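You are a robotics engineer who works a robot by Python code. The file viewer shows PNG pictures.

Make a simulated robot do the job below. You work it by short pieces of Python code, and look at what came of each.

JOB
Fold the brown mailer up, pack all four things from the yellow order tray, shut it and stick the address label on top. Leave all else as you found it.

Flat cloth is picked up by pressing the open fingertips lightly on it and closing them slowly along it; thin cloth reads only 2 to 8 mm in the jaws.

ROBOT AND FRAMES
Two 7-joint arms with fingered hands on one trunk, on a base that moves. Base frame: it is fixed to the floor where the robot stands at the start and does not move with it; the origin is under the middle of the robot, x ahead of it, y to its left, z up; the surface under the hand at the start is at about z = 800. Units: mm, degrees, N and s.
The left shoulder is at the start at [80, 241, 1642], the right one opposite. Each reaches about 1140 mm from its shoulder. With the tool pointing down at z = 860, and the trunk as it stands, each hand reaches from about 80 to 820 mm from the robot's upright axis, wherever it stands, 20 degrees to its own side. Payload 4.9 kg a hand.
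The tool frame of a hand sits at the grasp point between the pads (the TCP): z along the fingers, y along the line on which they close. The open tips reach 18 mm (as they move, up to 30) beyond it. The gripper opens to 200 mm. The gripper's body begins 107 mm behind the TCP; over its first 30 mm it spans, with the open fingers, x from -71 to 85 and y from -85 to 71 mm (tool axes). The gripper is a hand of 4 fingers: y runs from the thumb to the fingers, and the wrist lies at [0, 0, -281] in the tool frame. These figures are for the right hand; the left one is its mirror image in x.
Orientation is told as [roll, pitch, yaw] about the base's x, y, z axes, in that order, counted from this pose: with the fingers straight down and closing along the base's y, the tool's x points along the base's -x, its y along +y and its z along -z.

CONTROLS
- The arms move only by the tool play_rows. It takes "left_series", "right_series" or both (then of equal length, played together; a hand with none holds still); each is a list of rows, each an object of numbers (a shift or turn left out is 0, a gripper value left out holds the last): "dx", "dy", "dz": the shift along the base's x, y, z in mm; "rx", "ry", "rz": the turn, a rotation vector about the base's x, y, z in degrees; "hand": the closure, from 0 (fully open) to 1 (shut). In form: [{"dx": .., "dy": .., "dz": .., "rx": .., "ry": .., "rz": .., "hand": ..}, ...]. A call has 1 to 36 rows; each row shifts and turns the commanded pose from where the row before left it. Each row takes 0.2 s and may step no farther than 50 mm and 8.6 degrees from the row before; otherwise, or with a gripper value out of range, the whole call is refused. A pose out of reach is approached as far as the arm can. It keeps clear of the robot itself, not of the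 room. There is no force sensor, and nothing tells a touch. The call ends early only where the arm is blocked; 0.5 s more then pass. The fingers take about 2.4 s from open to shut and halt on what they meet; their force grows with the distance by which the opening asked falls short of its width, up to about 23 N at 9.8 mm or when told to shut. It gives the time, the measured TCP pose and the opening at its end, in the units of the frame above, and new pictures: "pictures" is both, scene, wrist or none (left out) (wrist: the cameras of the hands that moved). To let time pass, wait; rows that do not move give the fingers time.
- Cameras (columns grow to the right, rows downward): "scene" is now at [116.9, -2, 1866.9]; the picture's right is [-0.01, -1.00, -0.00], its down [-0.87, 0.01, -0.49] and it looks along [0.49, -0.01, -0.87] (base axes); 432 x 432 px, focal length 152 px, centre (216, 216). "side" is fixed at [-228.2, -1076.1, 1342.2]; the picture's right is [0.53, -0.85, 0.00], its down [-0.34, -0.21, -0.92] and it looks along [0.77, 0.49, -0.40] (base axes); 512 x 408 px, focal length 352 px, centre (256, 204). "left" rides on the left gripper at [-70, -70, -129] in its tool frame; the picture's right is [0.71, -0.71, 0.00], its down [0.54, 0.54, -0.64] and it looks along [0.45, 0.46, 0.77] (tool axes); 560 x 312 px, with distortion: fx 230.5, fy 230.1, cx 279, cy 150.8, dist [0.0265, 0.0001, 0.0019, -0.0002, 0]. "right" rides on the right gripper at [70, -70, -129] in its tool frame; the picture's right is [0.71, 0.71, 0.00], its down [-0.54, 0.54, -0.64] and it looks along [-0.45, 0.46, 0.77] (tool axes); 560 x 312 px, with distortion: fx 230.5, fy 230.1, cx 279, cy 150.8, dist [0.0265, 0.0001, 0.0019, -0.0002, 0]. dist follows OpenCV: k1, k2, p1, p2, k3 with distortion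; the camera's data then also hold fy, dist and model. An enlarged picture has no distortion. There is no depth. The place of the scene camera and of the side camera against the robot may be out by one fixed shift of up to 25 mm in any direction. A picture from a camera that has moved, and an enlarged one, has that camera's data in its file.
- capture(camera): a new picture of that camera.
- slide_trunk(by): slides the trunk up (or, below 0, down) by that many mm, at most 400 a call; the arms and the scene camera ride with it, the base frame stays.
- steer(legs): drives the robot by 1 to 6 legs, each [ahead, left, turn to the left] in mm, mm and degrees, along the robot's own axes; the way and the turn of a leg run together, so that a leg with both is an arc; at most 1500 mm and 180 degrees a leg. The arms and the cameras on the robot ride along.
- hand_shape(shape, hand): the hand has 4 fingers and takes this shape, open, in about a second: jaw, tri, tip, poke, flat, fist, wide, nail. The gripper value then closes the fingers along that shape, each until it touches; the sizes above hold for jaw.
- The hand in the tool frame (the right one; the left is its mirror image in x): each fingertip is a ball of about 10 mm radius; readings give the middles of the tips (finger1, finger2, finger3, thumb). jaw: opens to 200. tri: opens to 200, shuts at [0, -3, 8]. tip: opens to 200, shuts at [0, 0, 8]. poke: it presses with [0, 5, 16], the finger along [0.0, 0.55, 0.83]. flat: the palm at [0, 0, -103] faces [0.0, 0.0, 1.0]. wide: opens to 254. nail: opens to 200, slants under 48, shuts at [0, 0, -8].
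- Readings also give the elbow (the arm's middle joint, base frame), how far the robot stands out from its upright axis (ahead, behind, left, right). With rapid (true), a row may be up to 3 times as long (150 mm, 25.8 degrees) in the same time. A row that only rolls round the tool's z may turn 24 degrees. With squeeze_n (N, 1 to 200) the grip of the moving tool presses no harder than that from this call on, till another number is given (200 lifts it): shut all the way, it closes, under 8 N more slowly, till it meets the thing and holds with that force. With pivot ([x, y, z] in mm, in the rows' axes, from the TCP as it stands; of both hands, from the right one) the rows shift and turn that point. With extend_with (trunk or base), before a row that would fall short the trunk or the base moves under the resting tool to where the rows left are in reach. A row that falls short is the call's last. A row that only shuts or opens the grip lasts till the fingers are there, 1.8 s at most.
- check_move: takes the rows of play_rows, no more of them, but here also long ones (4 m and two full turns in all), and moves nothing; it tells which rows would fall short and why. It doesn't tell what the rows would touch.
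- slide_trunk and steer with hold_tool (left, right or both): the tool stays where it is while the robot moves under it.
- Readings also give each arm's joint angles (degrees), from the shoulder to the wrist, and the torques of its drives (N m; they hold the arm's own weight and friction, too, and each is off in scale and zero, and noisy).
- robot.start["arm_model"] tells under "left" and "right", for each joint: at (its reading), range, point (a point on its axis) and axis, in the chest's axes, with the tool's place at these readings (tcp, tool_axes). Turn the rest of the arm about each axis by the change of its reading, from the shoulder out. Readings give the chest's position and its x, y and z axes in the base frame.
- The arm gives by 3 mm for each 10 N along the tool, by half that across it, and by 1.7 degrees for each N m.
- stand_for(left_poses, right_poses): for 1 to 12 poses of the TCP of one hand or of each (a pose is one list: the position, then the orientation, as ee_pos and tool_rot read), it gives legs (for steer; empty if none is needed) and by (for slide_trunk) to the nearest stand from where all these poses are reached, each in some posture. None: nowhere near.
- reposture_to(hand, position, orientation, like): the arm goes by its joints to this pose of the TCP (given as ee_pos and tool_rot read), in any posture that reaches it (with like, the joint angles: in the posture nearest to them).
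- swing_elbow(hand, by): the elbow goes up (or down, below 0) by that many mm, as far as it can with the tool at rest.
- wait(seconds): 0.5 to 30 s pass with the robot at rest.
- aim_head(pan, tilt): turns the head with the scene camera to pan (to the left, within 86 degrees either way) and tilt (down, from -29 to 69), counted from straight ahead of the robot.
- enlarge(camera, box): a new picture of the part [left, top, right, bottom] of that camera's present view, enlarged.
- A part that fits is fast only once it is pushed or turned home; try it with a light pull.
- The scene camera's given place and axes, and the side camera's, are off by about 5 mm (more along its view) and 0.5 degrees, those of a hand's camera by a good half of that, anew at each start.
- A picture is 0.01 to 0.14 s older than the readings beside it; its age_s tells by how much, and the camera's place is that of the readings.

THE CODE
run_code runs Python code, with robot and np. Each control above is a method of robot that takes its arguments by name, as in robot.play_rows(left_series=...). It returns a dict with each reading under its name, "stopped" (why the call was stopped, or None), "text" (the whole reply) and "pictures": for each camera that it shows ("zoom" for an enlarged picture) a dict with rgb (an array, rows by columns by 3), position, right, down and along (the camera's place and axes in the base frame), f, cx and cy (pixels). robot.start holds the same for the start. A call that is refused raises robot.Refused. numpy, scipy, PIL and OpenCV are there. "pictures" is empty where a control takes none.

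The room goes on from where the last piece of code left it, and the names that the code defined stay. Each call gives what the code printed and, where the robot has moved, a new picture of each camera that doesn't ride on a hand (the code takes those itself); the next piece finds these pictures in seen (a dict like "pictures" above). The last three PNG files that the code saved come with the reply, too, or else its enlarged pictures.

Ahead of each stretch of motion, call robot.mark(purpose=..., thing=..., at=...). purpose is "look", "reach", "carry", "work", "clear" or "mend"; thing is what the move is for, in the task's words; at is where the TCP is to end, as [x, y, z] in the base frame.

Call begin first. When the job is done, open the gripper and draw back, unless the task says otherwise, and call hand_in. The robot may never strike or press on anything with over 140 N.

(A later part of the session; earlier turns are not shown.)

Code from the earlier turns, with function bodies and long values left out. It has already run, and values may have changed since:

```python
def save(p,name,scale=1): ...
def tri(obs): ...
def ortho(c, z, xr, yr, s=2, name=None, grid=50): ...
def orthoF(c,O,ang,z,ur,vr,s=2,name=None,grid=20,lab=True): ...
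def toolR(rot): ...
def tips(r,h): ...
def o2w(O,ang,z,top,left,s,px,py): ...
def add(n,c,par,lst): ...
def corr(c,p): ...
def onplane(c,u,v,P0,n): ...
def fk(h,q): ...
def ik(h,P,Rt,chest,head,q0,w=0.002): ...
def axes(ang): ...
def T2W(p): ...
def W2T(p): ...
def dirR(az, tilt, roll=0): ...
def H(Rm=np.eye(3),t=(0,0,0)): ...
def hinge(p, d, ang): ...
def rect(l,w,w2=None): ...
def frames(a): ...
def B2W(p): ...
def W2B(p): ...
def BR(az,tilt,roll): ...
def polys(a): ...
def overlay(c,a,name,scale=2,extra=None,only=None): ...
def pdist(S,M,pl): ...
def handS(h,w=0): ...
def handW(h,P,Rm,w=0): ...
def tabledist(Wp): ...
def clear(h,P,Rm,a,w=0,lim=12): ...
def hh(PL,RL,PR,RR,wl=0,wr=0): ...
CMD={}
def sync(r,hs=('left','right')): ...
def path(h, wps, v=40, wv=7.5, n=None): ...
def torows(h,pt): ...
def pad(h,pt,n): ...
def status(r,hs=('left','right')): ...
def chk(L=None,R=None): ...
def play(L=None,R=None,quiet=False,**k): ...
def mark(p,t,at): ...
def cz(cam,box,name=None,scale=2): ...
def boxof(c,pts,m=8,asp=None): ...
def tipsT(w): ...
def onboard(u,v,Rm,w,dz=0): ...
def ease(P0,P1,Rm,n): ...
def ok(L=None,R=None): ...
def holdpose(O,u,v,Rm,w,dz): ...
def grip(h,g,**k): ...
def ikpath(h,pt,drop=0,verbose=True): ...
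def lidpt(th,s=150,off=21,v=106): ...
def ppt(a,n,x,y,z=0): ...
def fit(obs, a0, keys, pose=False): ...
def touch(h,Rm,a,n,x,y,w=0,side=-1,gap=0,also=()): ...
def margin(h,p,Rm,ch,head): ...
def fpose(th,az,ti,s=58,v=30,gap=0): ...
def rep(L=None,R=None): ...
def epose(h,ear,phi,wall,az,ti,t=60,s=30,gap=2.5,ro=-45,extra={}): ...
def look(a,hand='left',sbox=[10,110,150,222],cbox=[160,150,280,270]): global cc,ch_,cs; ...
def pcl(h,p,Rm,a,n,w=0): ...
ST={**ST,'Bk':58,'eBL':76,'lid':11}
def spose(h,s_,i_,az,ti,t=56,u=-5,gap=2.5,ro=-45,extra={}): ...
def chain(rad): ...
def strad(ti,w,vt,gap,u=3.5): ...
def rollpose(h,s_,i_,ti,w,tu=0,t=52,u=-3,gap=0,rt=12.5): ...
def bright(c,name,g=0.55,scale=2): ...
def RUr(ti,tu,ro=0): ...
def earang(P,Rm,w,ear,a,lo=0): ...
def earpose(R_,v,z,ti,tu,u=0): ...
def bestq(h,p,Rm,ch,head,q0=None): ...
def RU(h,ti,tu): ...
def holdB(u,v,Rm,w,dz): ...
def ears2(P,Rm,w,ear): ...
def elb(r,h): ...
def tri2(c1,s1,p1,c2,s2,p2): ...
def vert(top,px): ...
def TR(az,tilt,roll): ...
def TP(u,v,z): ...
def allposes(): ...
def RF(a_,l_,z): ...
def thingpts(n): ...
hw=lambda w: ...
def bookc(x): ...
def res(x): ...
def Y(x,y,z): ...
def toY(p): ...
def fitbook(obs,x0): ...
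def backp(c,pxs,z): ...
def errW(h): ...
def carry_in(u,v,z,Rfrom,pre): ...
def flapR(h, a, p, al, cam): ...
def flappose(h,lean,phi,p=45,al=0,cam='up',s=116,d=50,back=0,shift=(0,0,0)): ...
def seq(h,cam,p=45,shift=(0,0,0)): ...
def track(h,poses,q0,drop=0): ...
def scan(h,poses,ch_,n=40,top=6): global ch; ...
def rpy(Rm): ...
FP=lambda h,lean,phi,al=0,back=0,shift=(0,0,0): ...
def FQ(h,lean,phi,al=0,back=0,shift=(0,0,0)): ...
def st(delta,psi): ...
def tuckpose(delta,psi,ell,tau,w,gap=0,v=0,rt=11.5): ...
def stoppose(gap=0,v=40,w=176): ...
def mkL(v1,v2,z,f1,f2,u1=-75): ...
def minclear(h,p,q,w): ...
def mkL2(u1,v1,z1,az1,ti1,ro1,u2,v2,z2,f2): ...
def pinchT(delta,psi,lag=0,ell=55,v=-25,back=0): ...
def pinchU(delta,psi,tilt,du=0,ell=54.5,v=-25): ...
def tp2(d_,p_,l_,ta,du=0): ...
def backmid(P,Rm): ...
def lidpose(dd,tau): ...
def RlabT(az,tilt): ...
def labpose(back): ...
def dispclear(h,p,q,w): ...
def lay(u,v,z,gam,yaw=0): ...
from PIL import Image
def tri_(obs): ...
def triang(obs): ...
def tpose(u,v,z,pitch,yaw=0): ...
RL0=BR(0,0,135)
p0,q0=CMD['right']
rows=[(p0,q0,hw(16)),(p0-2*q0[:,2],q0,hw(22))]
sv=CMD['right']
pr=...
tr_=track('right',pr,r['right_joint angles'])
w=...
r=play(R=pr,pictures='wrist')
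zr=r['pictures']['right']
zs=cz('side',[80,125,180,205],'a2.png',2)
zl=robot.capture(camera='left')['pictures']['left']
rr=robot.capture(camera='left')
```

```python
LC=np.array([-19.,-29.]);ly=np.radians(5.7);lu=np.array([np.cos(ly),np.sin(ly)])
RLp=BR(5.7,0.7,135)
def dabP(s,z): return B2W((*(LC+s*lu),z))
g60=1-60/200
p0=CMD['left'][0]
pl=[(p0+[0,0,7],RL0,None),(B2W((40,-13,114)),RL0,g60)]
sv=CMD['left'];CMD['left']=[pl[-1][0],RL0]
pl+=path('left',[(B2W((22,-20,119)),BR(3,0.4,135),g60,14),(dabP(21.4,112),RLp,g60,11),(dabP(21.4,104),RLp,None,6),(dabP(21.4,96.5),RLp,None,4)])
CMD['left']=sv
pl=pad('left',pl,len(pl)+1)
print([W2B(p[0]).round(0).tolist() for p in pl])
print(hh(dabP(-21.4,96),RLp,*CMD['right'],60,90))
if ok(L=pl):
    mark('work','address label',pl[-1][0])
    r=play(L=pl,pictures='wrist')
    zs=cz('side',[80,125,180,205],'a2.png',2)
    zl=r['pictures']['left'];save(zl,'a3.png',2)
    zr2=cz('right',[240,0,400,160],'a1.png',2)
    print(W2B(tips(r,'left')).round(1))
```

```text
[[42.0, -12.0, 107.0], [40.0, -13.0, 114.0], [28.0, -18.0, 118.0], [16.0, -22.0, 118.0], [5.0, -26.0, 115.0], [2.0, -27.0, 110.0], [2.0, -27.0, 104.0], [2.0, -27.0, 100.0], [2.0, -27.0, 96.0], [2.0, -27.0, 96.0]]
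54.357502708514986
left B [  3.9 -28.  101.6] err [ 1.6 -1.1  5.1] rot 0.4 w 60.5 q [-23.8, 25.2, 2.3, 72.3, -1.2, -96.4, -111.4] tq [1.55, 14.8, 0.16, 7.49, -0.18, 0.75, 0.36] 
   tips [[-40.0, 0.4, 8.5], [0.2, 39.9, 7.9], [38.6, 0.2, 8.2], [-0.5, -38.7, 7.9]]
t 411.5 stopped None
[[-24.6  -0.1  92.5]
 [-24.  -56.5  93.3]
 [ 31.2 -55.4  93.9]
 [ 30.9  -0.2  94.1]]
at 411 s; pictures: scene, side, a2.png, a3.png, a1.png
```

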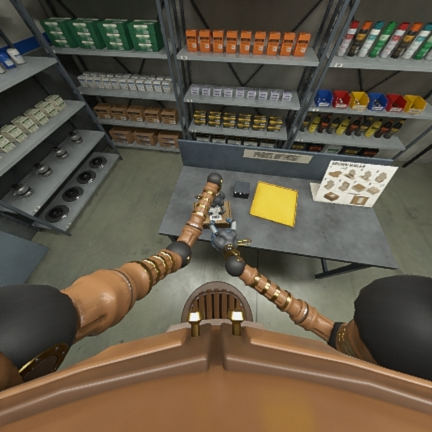

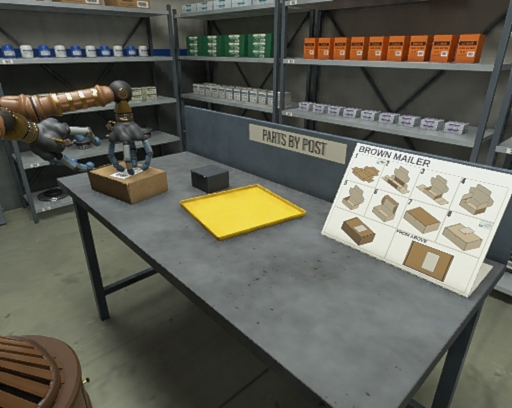

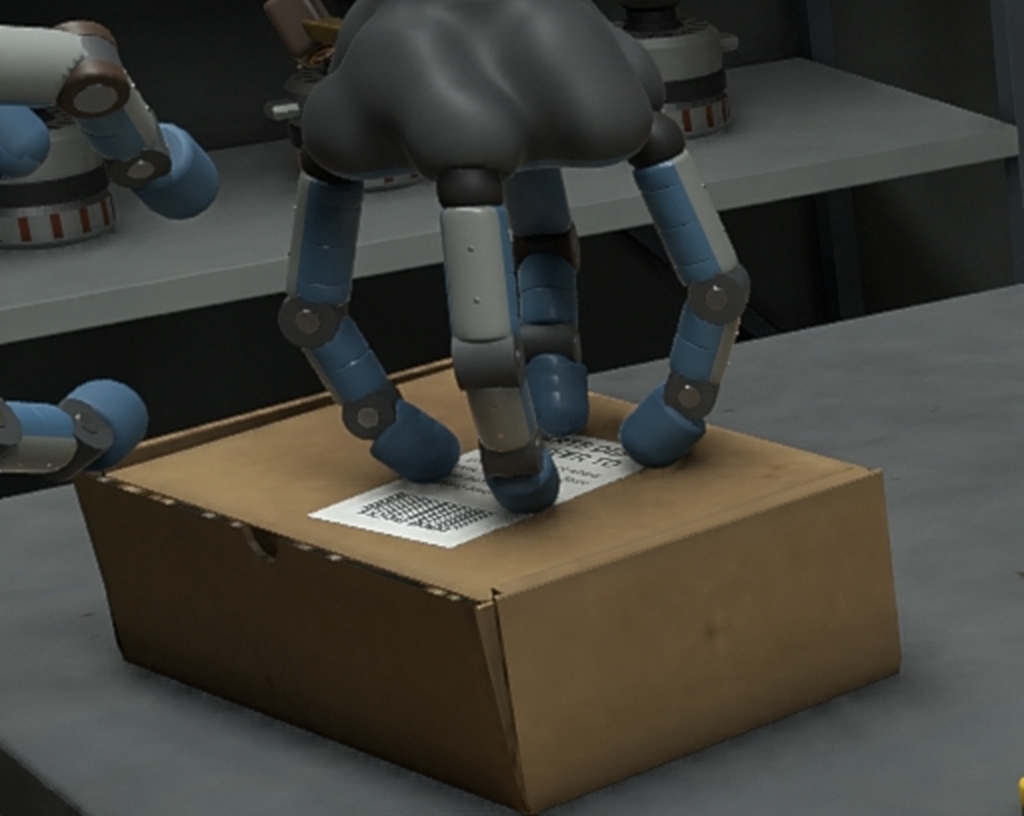

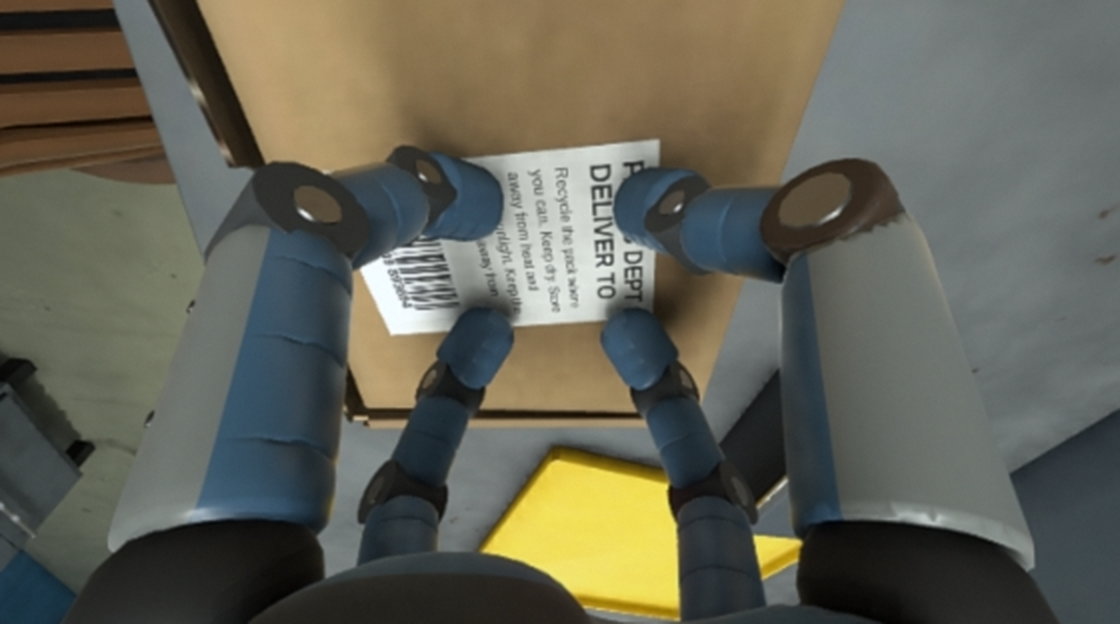

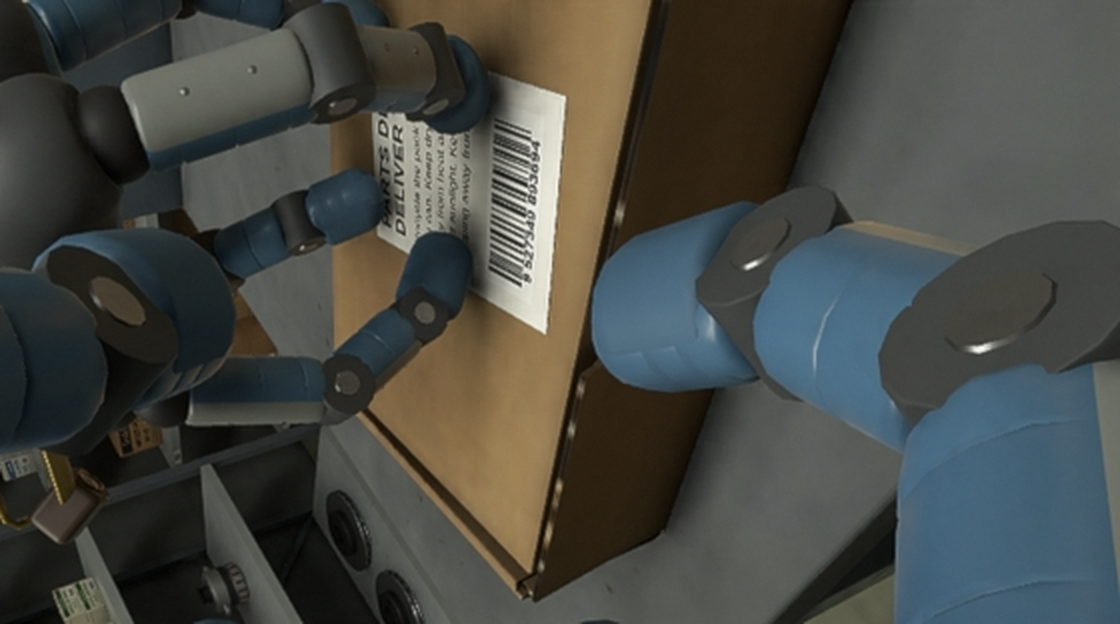

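```python
RLq=axes(5.5)@BR(0,1.2,135)
s0=21.4;pl=[]
for s,zc_ in ((7.1,96.0),(-7.1,95.6),(-21.4,95.2)):
    pl+=[(dabP(s0,104),RLq if pl else RLp,None),(dabP(s0-3,111),RLq,None),(dabP(s+2,110),RLq,None),(dabP(s,102),RLq,None),(dabP(s,zc_),RLq,None),(dabP(s,zc_),RLq,None),(dabP(s,zc_),RLq,None)]
    s0=s
print(W2B(pl[-1][0]+tipsT(60)@RLq.T).round(1))
if ok(L=pl):
    mark('work','address label',pl[-1][0])
    r=play(L=pl,pictures='wrist')
    zs=cz('side',[80,125,180,205],'a2.png',2)
    zl=r['pictures']['left'];save(zl,'a3.png',2)
    zr2=cz('right',[240,0,400,160],'a1.png',2)
    print(W2B(tips(r,'left')).round(1))
```

```text
[[ -9.3 -56.6  87.8]
 [-65.6 -62.   86.6]
 [-71.   -5.7  86.6]
 [-14.7  -0.2  87.8]]
left B [-39.2 -34.1 100.3] err [ 1.1 -3.   5.1] rot 0.4 w 60.7 q [-25.7, 19.7, 1.6, 80.3, -1.3, -98.5, -103.6] tq [1.36, 13.19, 0.67, 6.71, -0.26, 0.81, 0.33] 
   tips [[-40.0, 0.4, 8.5], [0.2, 39.9, 7.9], [38.6, 0.2, 8.2], [0.3, -40.1, 7.8]]
t 416.1 stopped None
[[-70.1  -9.   91. ]
 [-64.2 -65.1  91.7]
 [ -9.3 -58.8  92.9]
 [-13.3  -3.4  93.2]]
at 416 s; pictures: scene, side, a2.png, a3.png, a1.png
```

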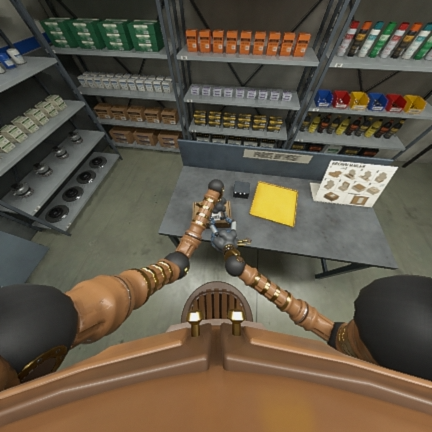

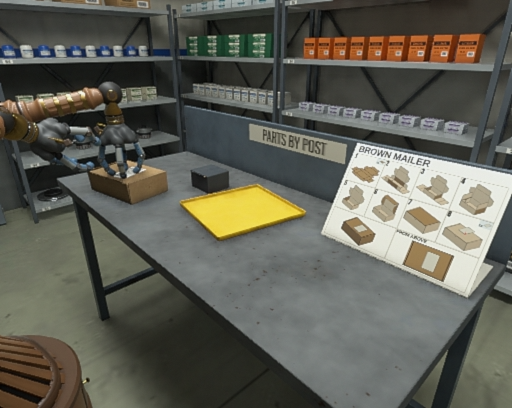

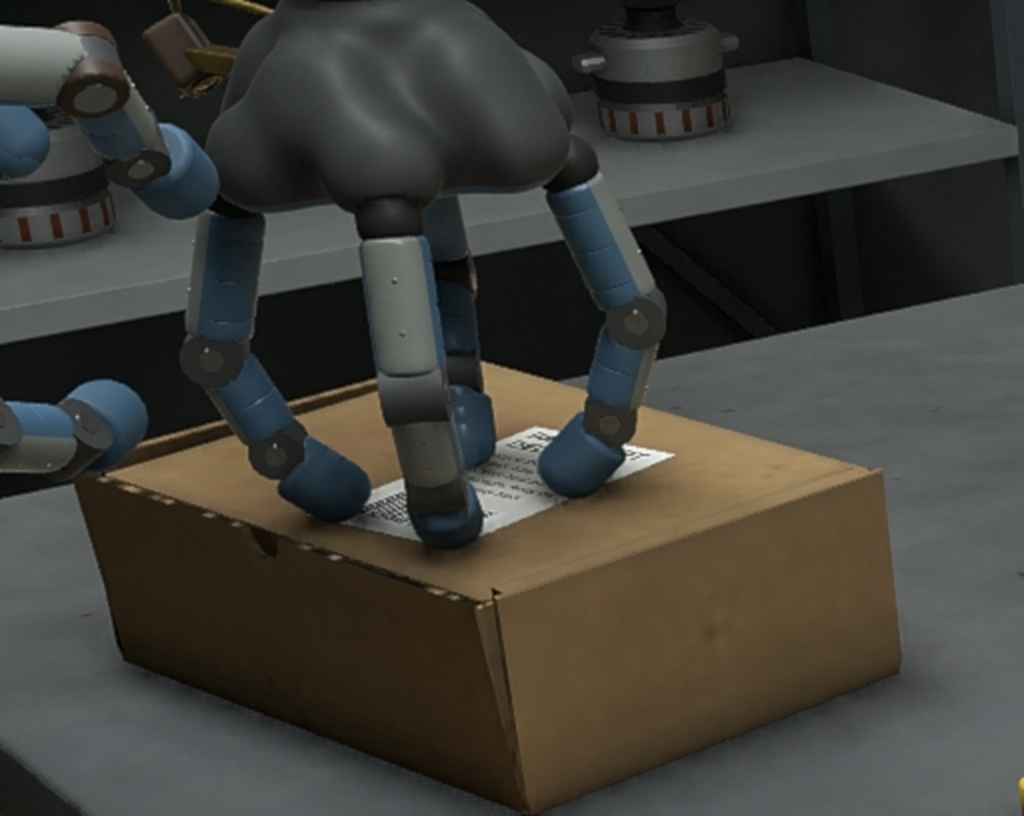

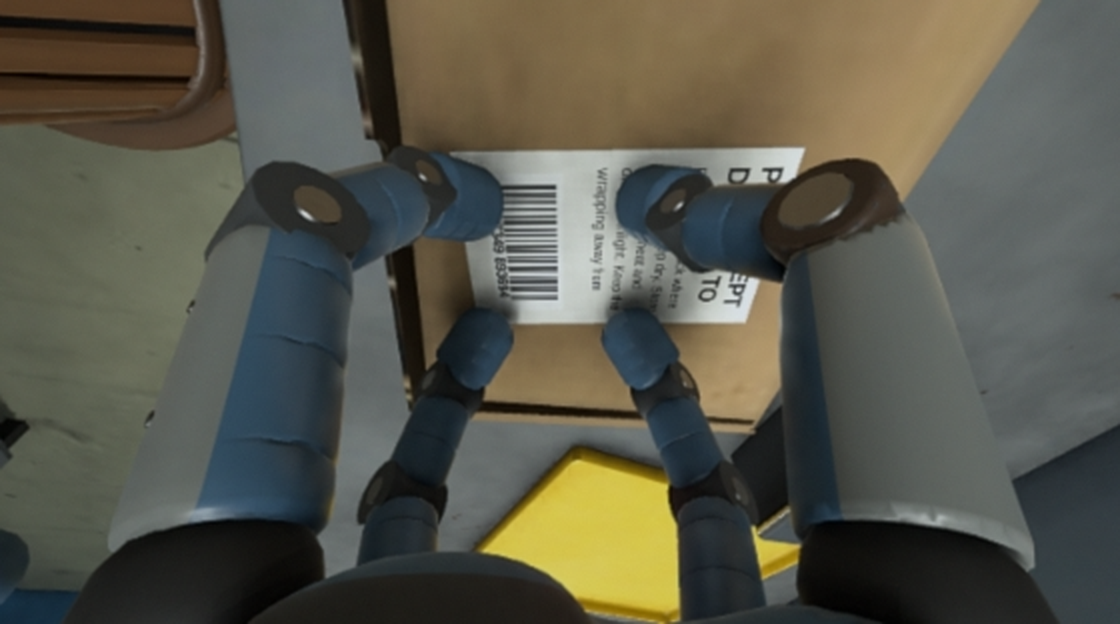

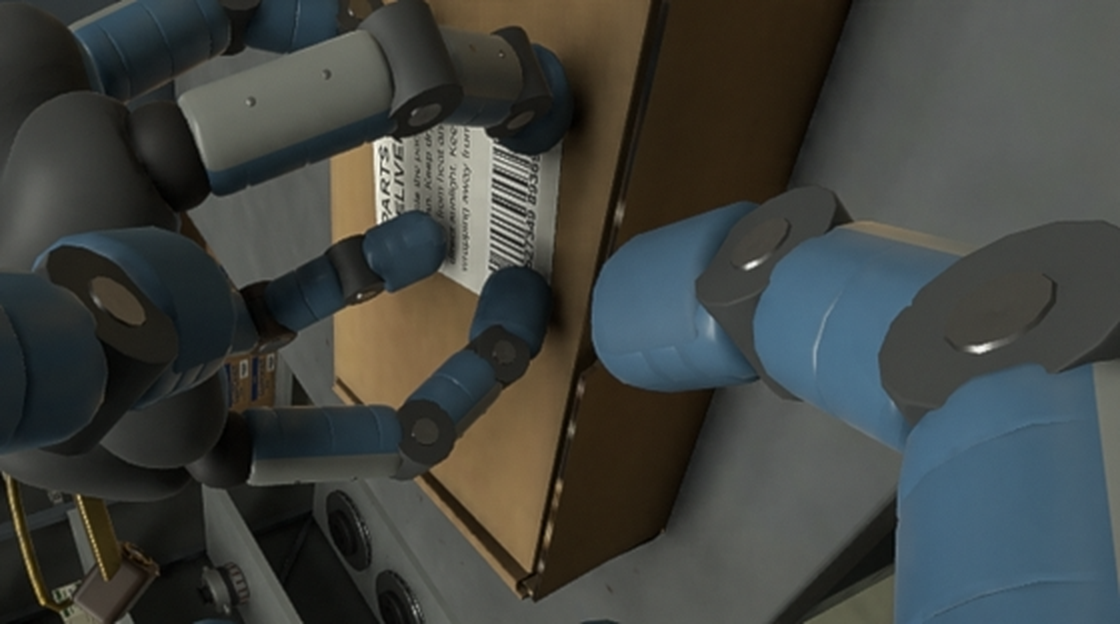

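```python
zs0=zs;zl0=zl
pl=[(dabP(-21.4,100),RLq,None),(dabP(-19,100.2),RLq,None),(dabP(-15.5,100.3),RLq,None),(dabP(-12.5,100.4),RLq,None)]
if ok(L=pl):
    mark('work','address label',pl[-1][0])
    r=play(L=pl,pictures='wrist')
    zs=cz('side',[80,125,180,205],'a2.png',2)
    zl=r['pictures']['left'];save(zl,'a3.png',2)
    zr3=cz('right',[240,0,400,160],'a1.png',2)
    print(W2B(tips(r,'left')).round(1))
```

```text
left B [-32.7 -31.2 101.6] err [-1.3 -1.   1.2] rot 0.2 w 60.9 q [-25.2, 20.8, 1.6, 78.9, -1.2, -98.6, -104.2] tq [1.82, 16.68, 0.87, 9.93, -0.42, 0.51, 0.3] 
   tips [[-40.0, 0.4, 8.5], [0.2, 39.9, 7.9], [40.2, 0.1, 7.6], [0.3, -40.1, 7.8]]
t 417.2 stopped None
[[-63.7  -6.1  92.6]
 [-57.8 -62.1  93.1]
 [ -1.6 -56.8  94.5]
 [ -6.9  -0.4  94.4]]
at 417 s; pictures: scene, side, a2.png, a3.png, a1.png
```

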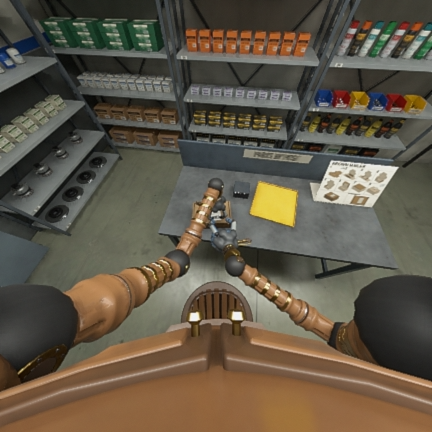

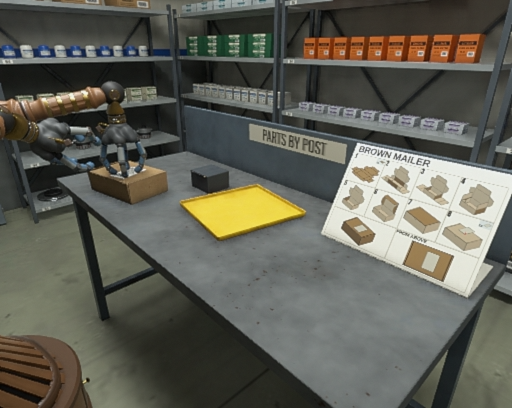

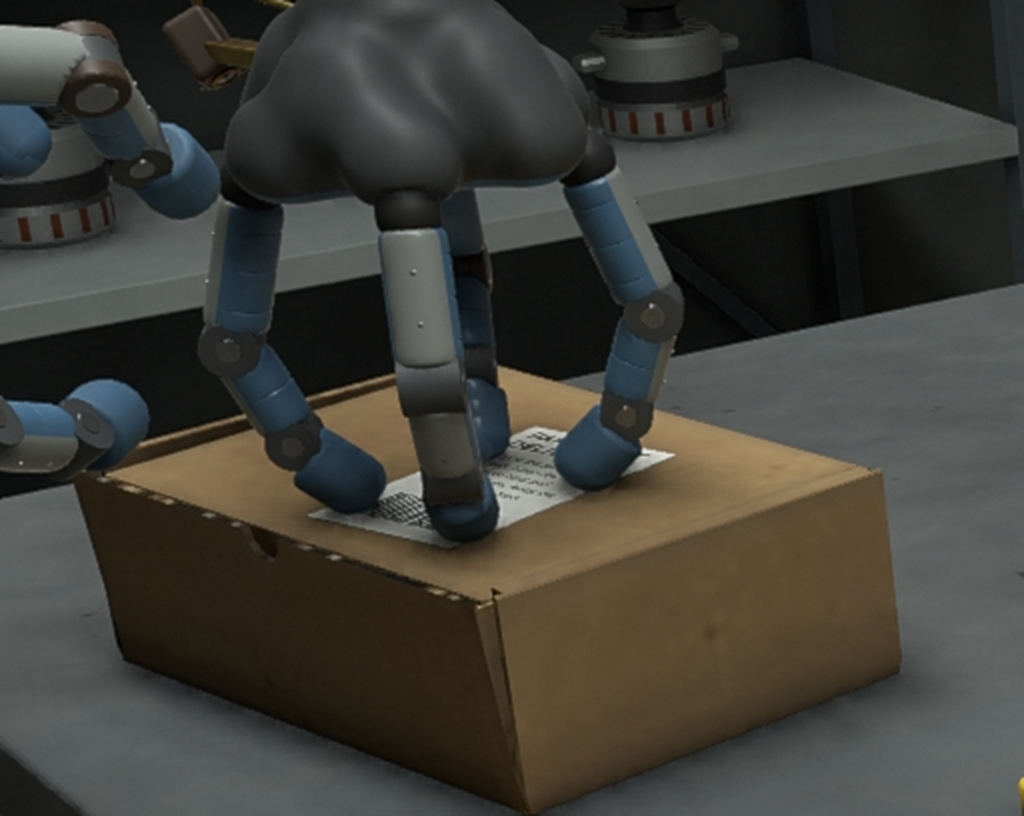

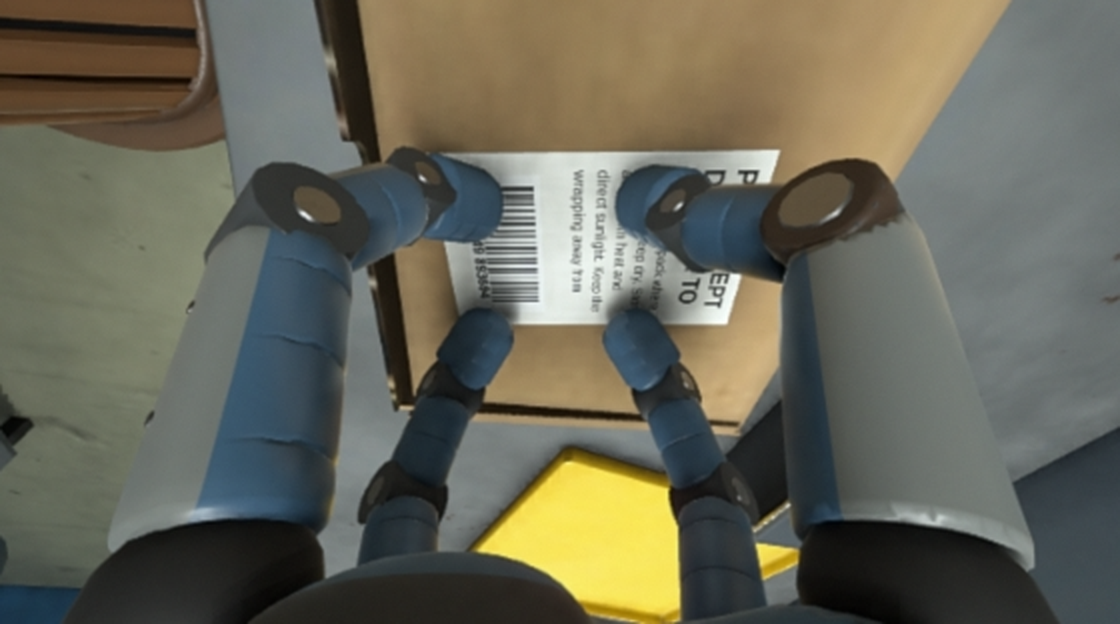

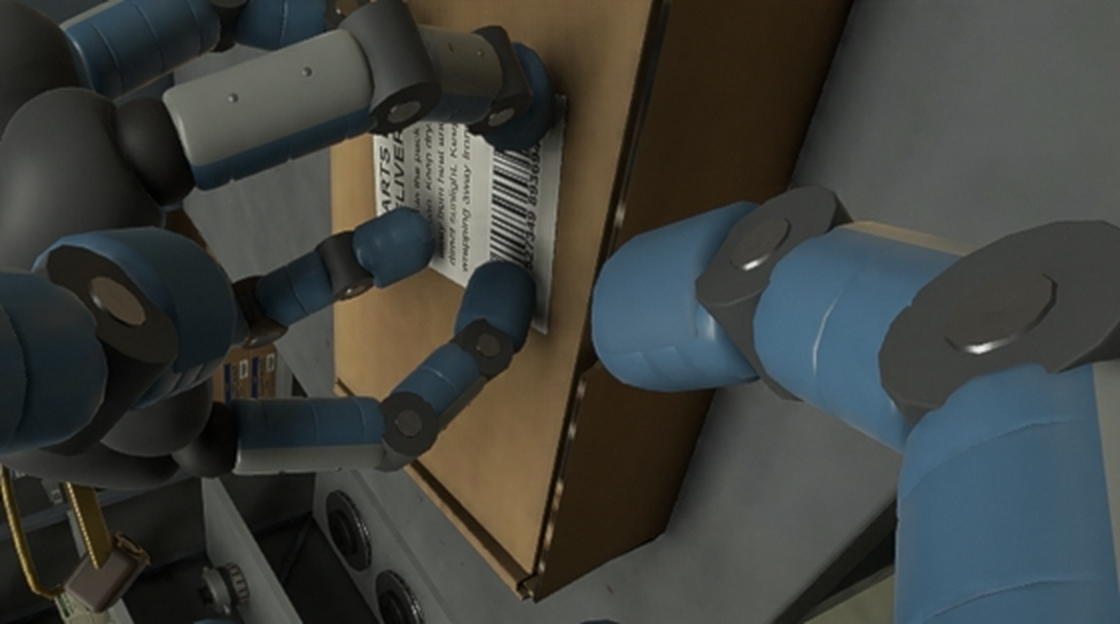

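```python
def Jz(q):
    q=np.array(q,float);J=[]
    for i in range(7):
        d=np.zeros(7);d[i]=0.01
        J.append((fk('left',q+d)[0]-fk('left',q-d)[0])/np.radians(0.02)/1000)
    return np.array(J)
for q,dt in (([-20.4,30.3,1.0,64.5,-0.7,-94.4,-113.7],np.array([0.92,17.07,-0.13,8.34,0.3,0.13,0.31])-[1.86,21.1,0.67,10.09,0.0,0.32,0.34]),
             ([-25.7,19.7,1.6,80.3,-1.3,-98.5,-103.6],np.array([1.36,13.19,0.67,6.71,-0.26,0.81,0.33])-[1.82,16.68,0.87,9.93,-0.42,0.51,0.3])):
    J=Jz(q);print(J.round(2).T,dt.round(2),'F',np.linalg.lstsq(J,-dt,rcond=None)[0].round(1),'Fz only',round(float(-dt@J[:,2]/(J[:,2]@J[:,2])),1))
```

```text
[[ 0.23  0.61  0.08  0.27 -0.09  0.26  0.  ]
 [ 0.64 -0.23  0.24 -0.09 -0.26 -0.09 -0.  ]
 [ 0.    0.68 -0.    0.42 -0.    0.    0.  ]] [-0.94 -4.03 -0.8  -1.75  0.3  -0.19 -0.03] F [1.7 1.  4.3] Fz only 5.4
[[ 0.25  0.59  0.14  0.23 -0.11  0.26  0.  ]
 [ 0.56 -0.28  0.32 -0.1  -0.25 -0.11 -0.  ]
 [ 0.    0.61 -0.01  0.42 -0.    0.01  0.  ]] [-0.46 -3.49 -0.2  -3.22  0.16  0.3   0.03] F [-1.6  1.5  8.2] Fz only 6.3
at 417 s; pictures: none, as the robot has not moved
```

```python
g12=1-12/200
pl=[(dabP(-12.5,107),RLq,None),(dabP(-15,113),RLq,g12),(dabP(-24,115),RLq,g12),(dabP(-33,114),RLq,None),(dabP(-36,109),RLq,None),(dabP(-36,103),RLq,None),(dabP(-36,97),RLq,None),(dabP(-36,92),RLq,None),(dabP(-36,92),RLq,None)]
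print(hh(dabP(-36,100),RLq,*CMD['right'],12,90))
if ok(L=pl):
    mark('work','address label',pl[-1][0])
    r=play(L=pl,pictures='wrist')
    zs=cz('side',[80,125,180,205],'a2.png',2)
    zl=r['pictures']['left'];save(zl,'a3.png',2)
    zr3=cz('right',[240,0,400,160],'a1.png',2)
    print(W2B(tips(r,'left')).round(1))
```

```text
38.44249144558208
left B [-54.6 -33.9  98.6] err [ 0.2 -1.3  6.6] rot 0.1 w 12.7 q [-26.0, 18.1, 0.8, 82.4, -1.2, -99.2, -102.6] tq [1.57, 12.54, 0.85, 6.66, -0.15, 0.62, 0.33] 
   tips [[-13.5, -0.9, 7.3], [0.3, 12.7, 7.8], [12.4, 0.2, 6.4], [0.0, -14.1, 7.5]]
t 419.5 stopped None
[[-64.3 -24.6  91.1]
 [-62.3 -43.9  90.6]
 [-45.  -41.9  92.4]
 [-45.5 -23.   91.3]]
at 419 s; pictures: scene, side, a2.png, a3.png, a1.png
```

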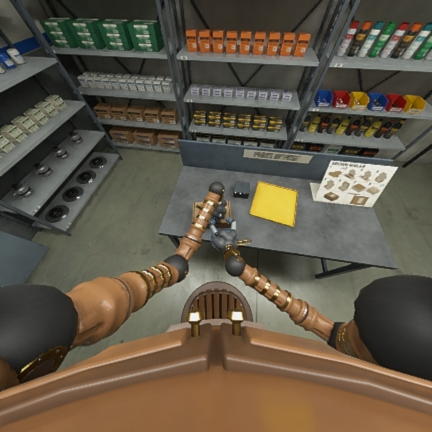

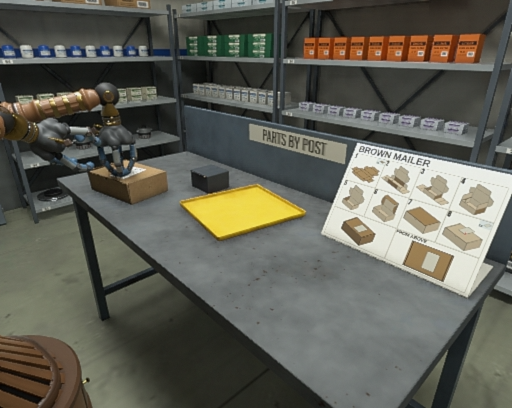

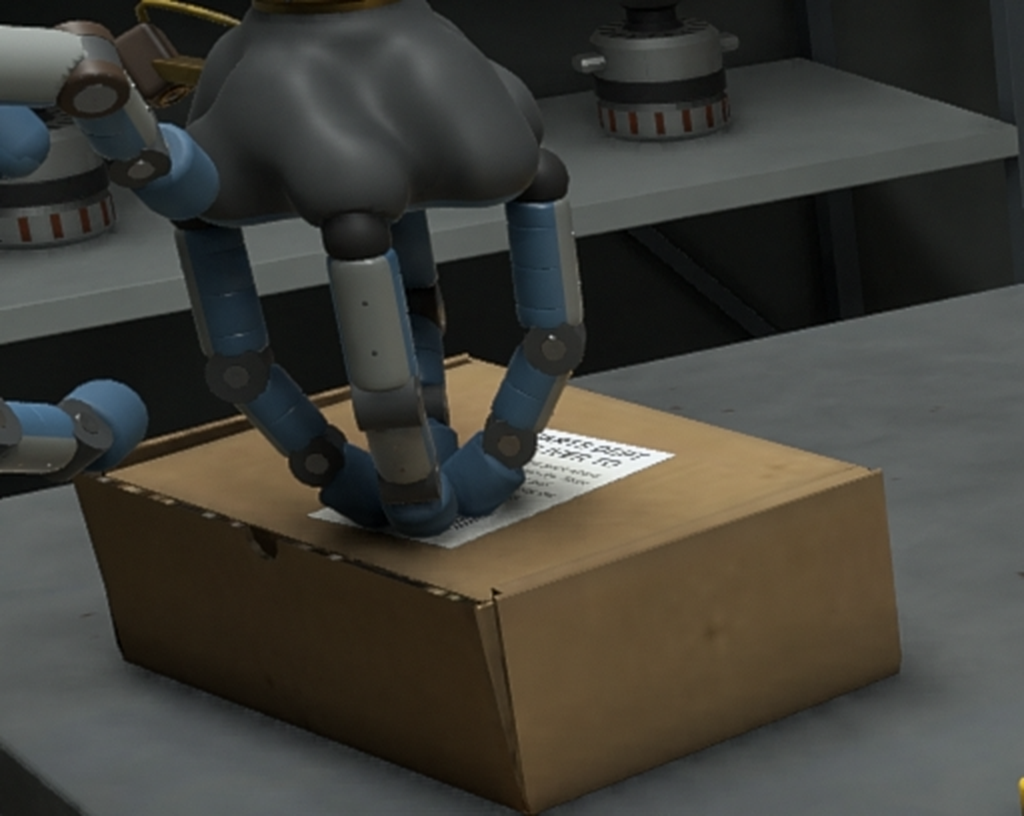

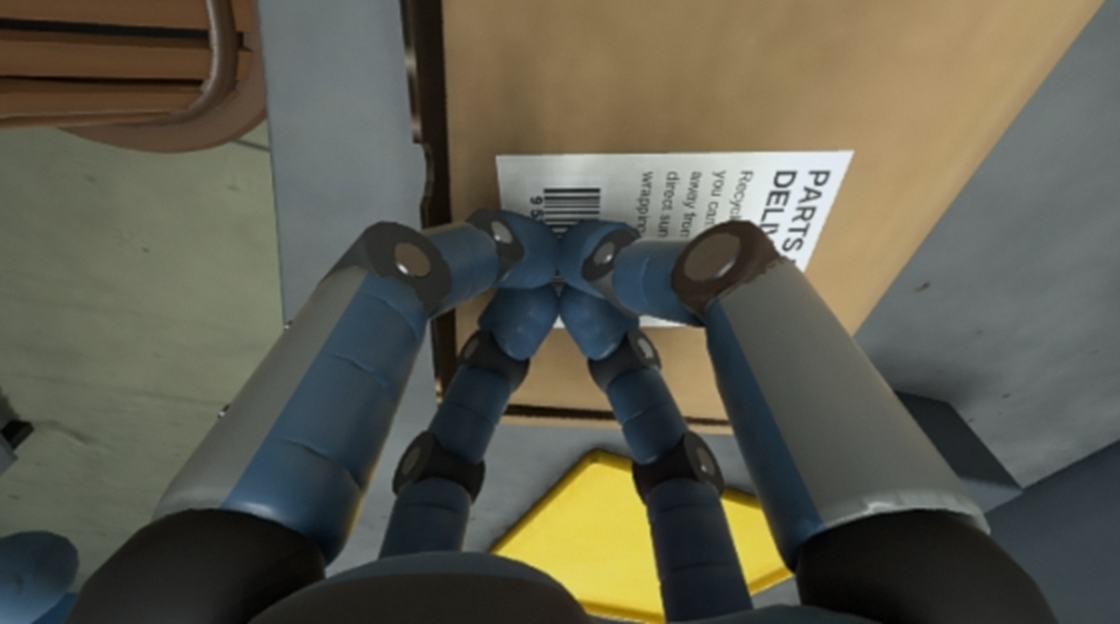

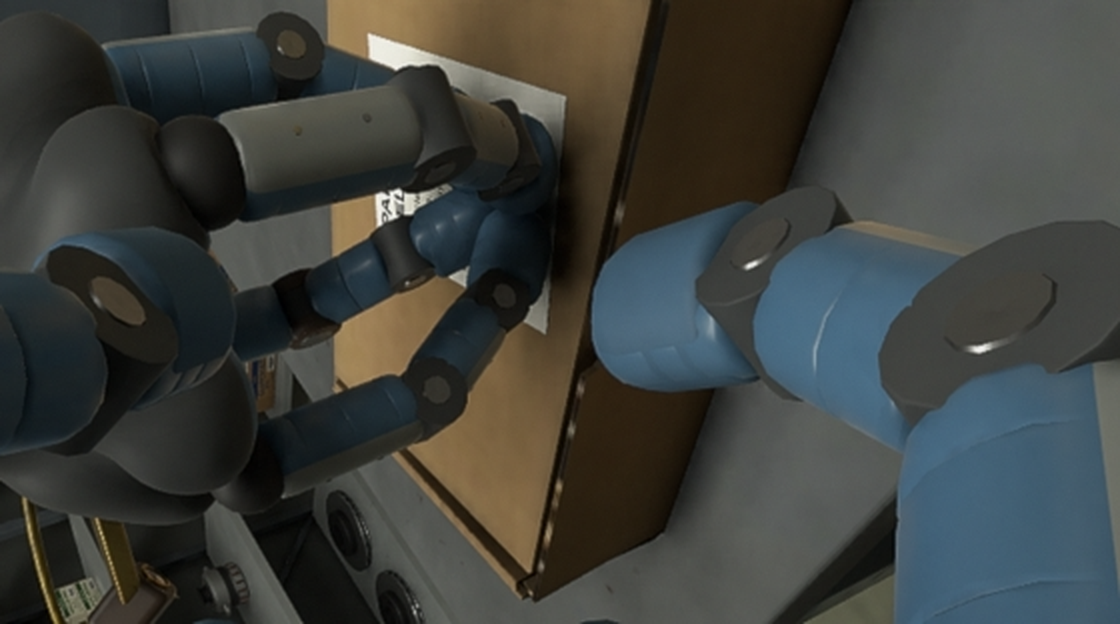

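```python
pl=[(dabP(-36,89),RLq,None),(dabP(-36,86),RLq,None)]
mark('work','address label',pl[-1][0])
r=play(L=pl)
zs=cz('side',[80,125,180,205],'a2.png',2)
print(W2B(tips(r,'left')).round(1))
```

```text
left B [-54.3 -34.3  99. ] err [ 0.5 -1.7 13. ] rot 0.5 w 11.8 q [-25.9, 18.2, 0.8, 82.1, -1.2, -98.9, -102.5] tq [1.73, 6.48, 1.13, 2.68, 0.1, 0.99, 0.27] 
   tips [[-13.5, -0.9, 7.3], [-0.1, 14.5, 7.2], [14.3, 0.0, 6.1], [0.5, -13.6, 6.9]]
t 420.4 stopped None
[[-64.  -25.   91.5]
 [-63.4 -45.4  91.5]
 [-43.1 -43.3  93.2]
 [-45.1 -24.1  92.4]]
at 420 s; pictures: scene, side, a2.png
```

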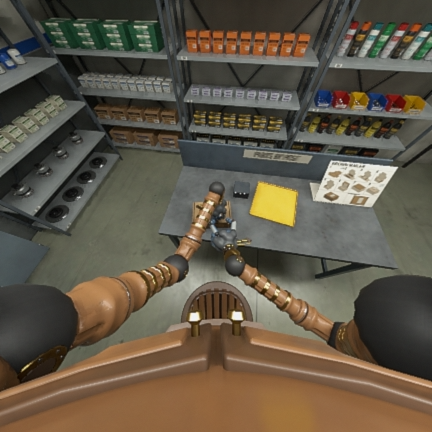

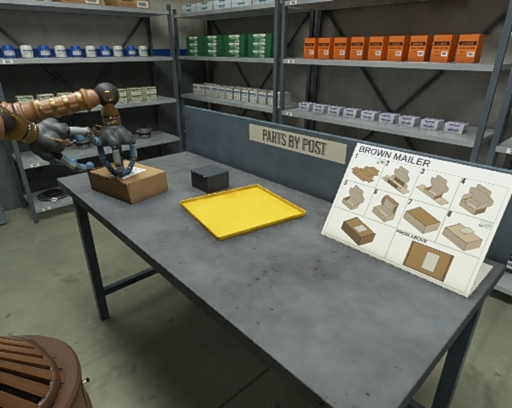

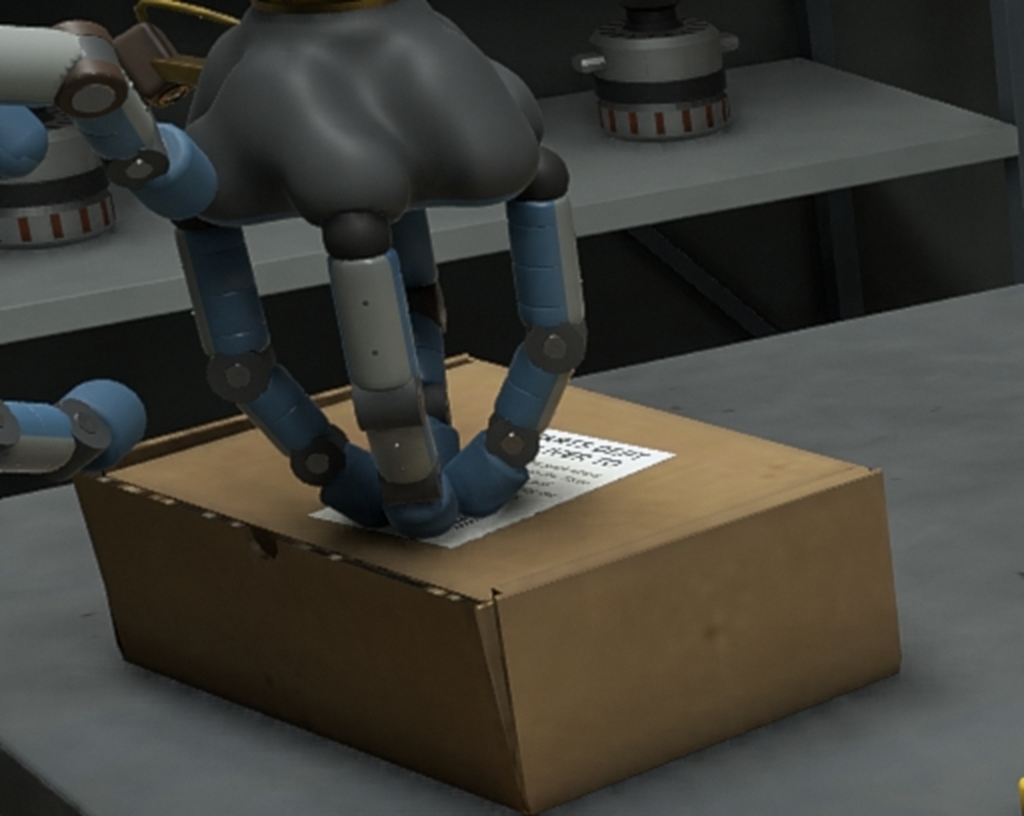

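```python
s0=-36;pl=[]
for s,zc_ in ((0,88.0),(37,89.0)):
    pl+=[(dabP(s0,99),RLq,None),(dabP(s0+2,111),RLq,None),(dabP((s0+s)/2,115),RLq,None),(dabP(s-2,111),RLq,None),(dabP(s,103),RLq,None),(dabP(s,95),RLq,None),(dabP(s,zc_),RLq,None),(dabP(s,zc_),RLq,None),(dabP(s,zc_),RLq,None)]
    s0=s
sv=CMD['left'];CMD['left']=[pl[-1][0],RLq]
pc=path('left',[(dabP(37,118),RLq,None,14),(B2W((15,20,190)),BR(0,8,135),0.4,35),(B2W((-10,150,270)),BR(0,18,135),0.0,40)])
CMD['left']=sv
print([round(hh(p,q,*CMD['right'],120 if i<6 else 200,90)) for i,(p,q,g) in enumerate(pc)],[g for p,q,g in pc])
print(ok(L=pl+pc))
```

```text
[109, 108, 104, 92, 92, 90, 79, 82, 99] [None, None, 0.4, 0.4, 0.0, 0.0, 0.0, 0.0, 0.0]
True
at 420 s; pictures: scene, side
```

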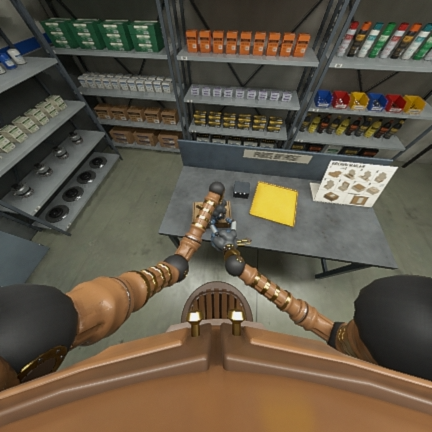

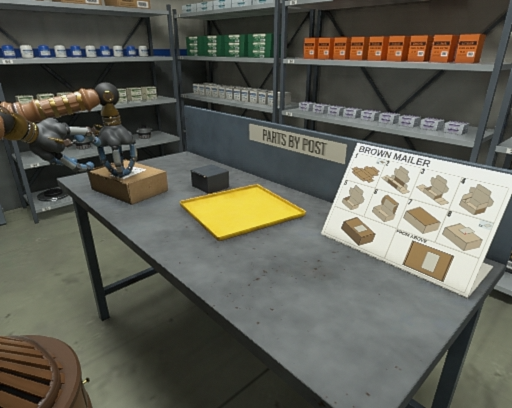

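```python
mark('work','address label',pl[-1][0])
r=play(L=pl)
if not r['stopped']:
    mark('clear','brown mailer',pc[-1][0])
    r=play(L=pc,pictures='wrist')
    zs=cz('side',[80,130,180,210],'a2.png',2)
    zl=r['pictures']['left'];save(zl,'a3.png',2)
    zc=cz('scene',[175,165,255,245],'a1.png',2)
```

```text
left B [ 20.8 -26.3 101. ] err [ 3. -1. 12.] rot 0.4 w 13.6 q [-23.5, 27.3, 2.7, 68.9, -2.0, -94.7, -106.7] tq [1.28, 9.48, 0.41, 3.58, 0.26, 1.04, 0.28] 
   tips [[-15.3, -0.1, 7.0], [-0.7, 14.0, 7.0], [14.3, 0.0, 6.1], [0.4, -14.9, 7.1]]
t 424.5 stopped None
left B [ -9.1 150.1 269.6] err [ 0.9  0.1 -0.4] rot 0.3 w 164.9 q [-10.8, 12.7, 2.9, 113.2, -3.9, -107.8, -126.9] tq [1.28, 14.41, 0.31, 9.63, -0.27, 0.81, 0.35] 
   tips [[-96.8, 0.8, 8.7], [0.2, 96.8, 10.0], [96.6, -0.3, 8.8], [0.2, -96.2, 9.3]]
t 426.9 stopped None
at 427 s; pictures: scene, side, a2.png, a3.png, a1.png
```

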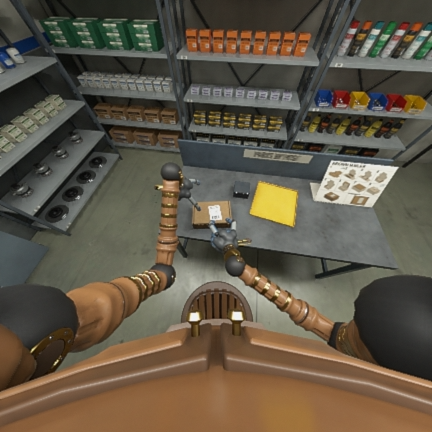

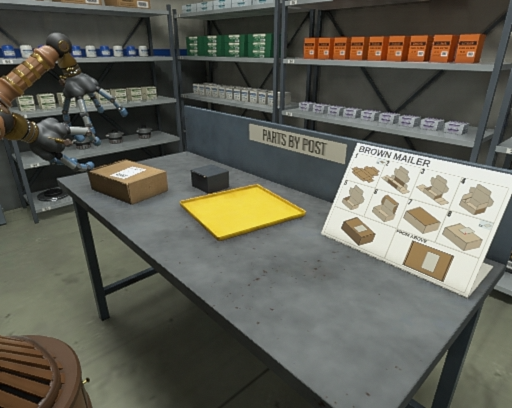

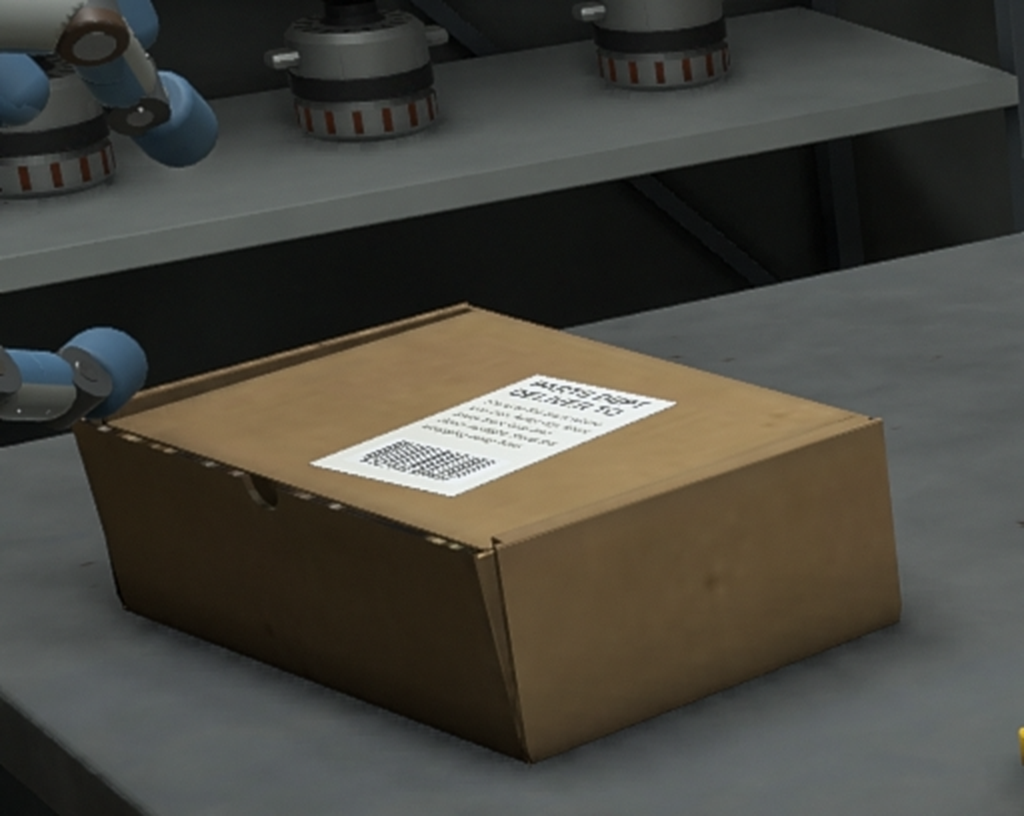

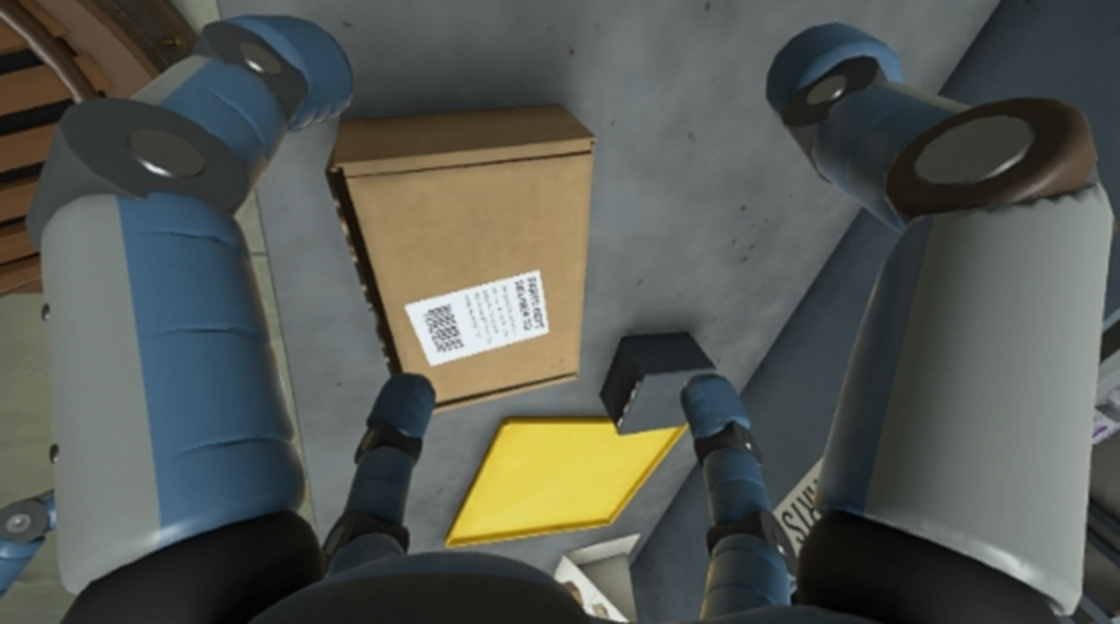

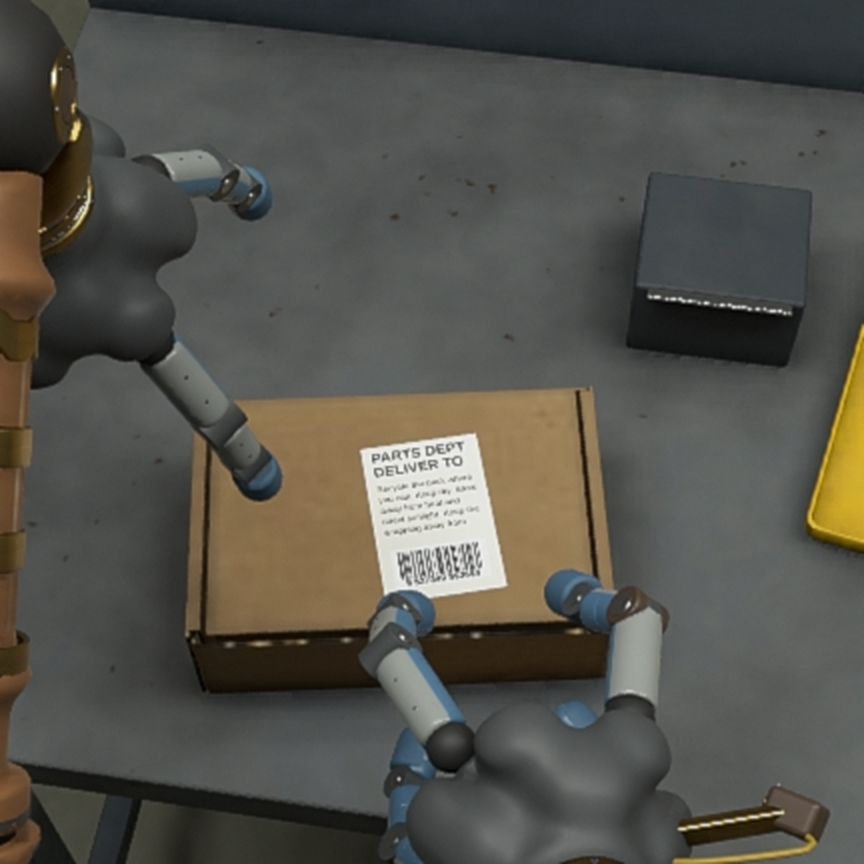

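```python
z1=cz('left',[150,40,330,220],'a1.png',2)
z2=cz('right',[240,0,420,170],'a2.png',2)
s0=robot.start['pictures']['side']['rgb'];s1=robot.capture(camera='side')['pictures']['side']['rgb']
Image.fromarray(np.vstack([s0[110:330],s1[110:330]])).resize((1024,880),Image.LANCZOS).save('a3.png')
print('R clear',clear('right',np.array(r['right_ee_pos']),toolR(r['right_tool_rot']),ST,90,130))
print('L clear',clear('left',np.array(r['left_ee_pos']),toolR(r['left_tool_rot']),ST,200,130))
```

```text
R clear F/tip:130
L clear
at 427 s; pictures: a1.png, a2.png, a3.png
```

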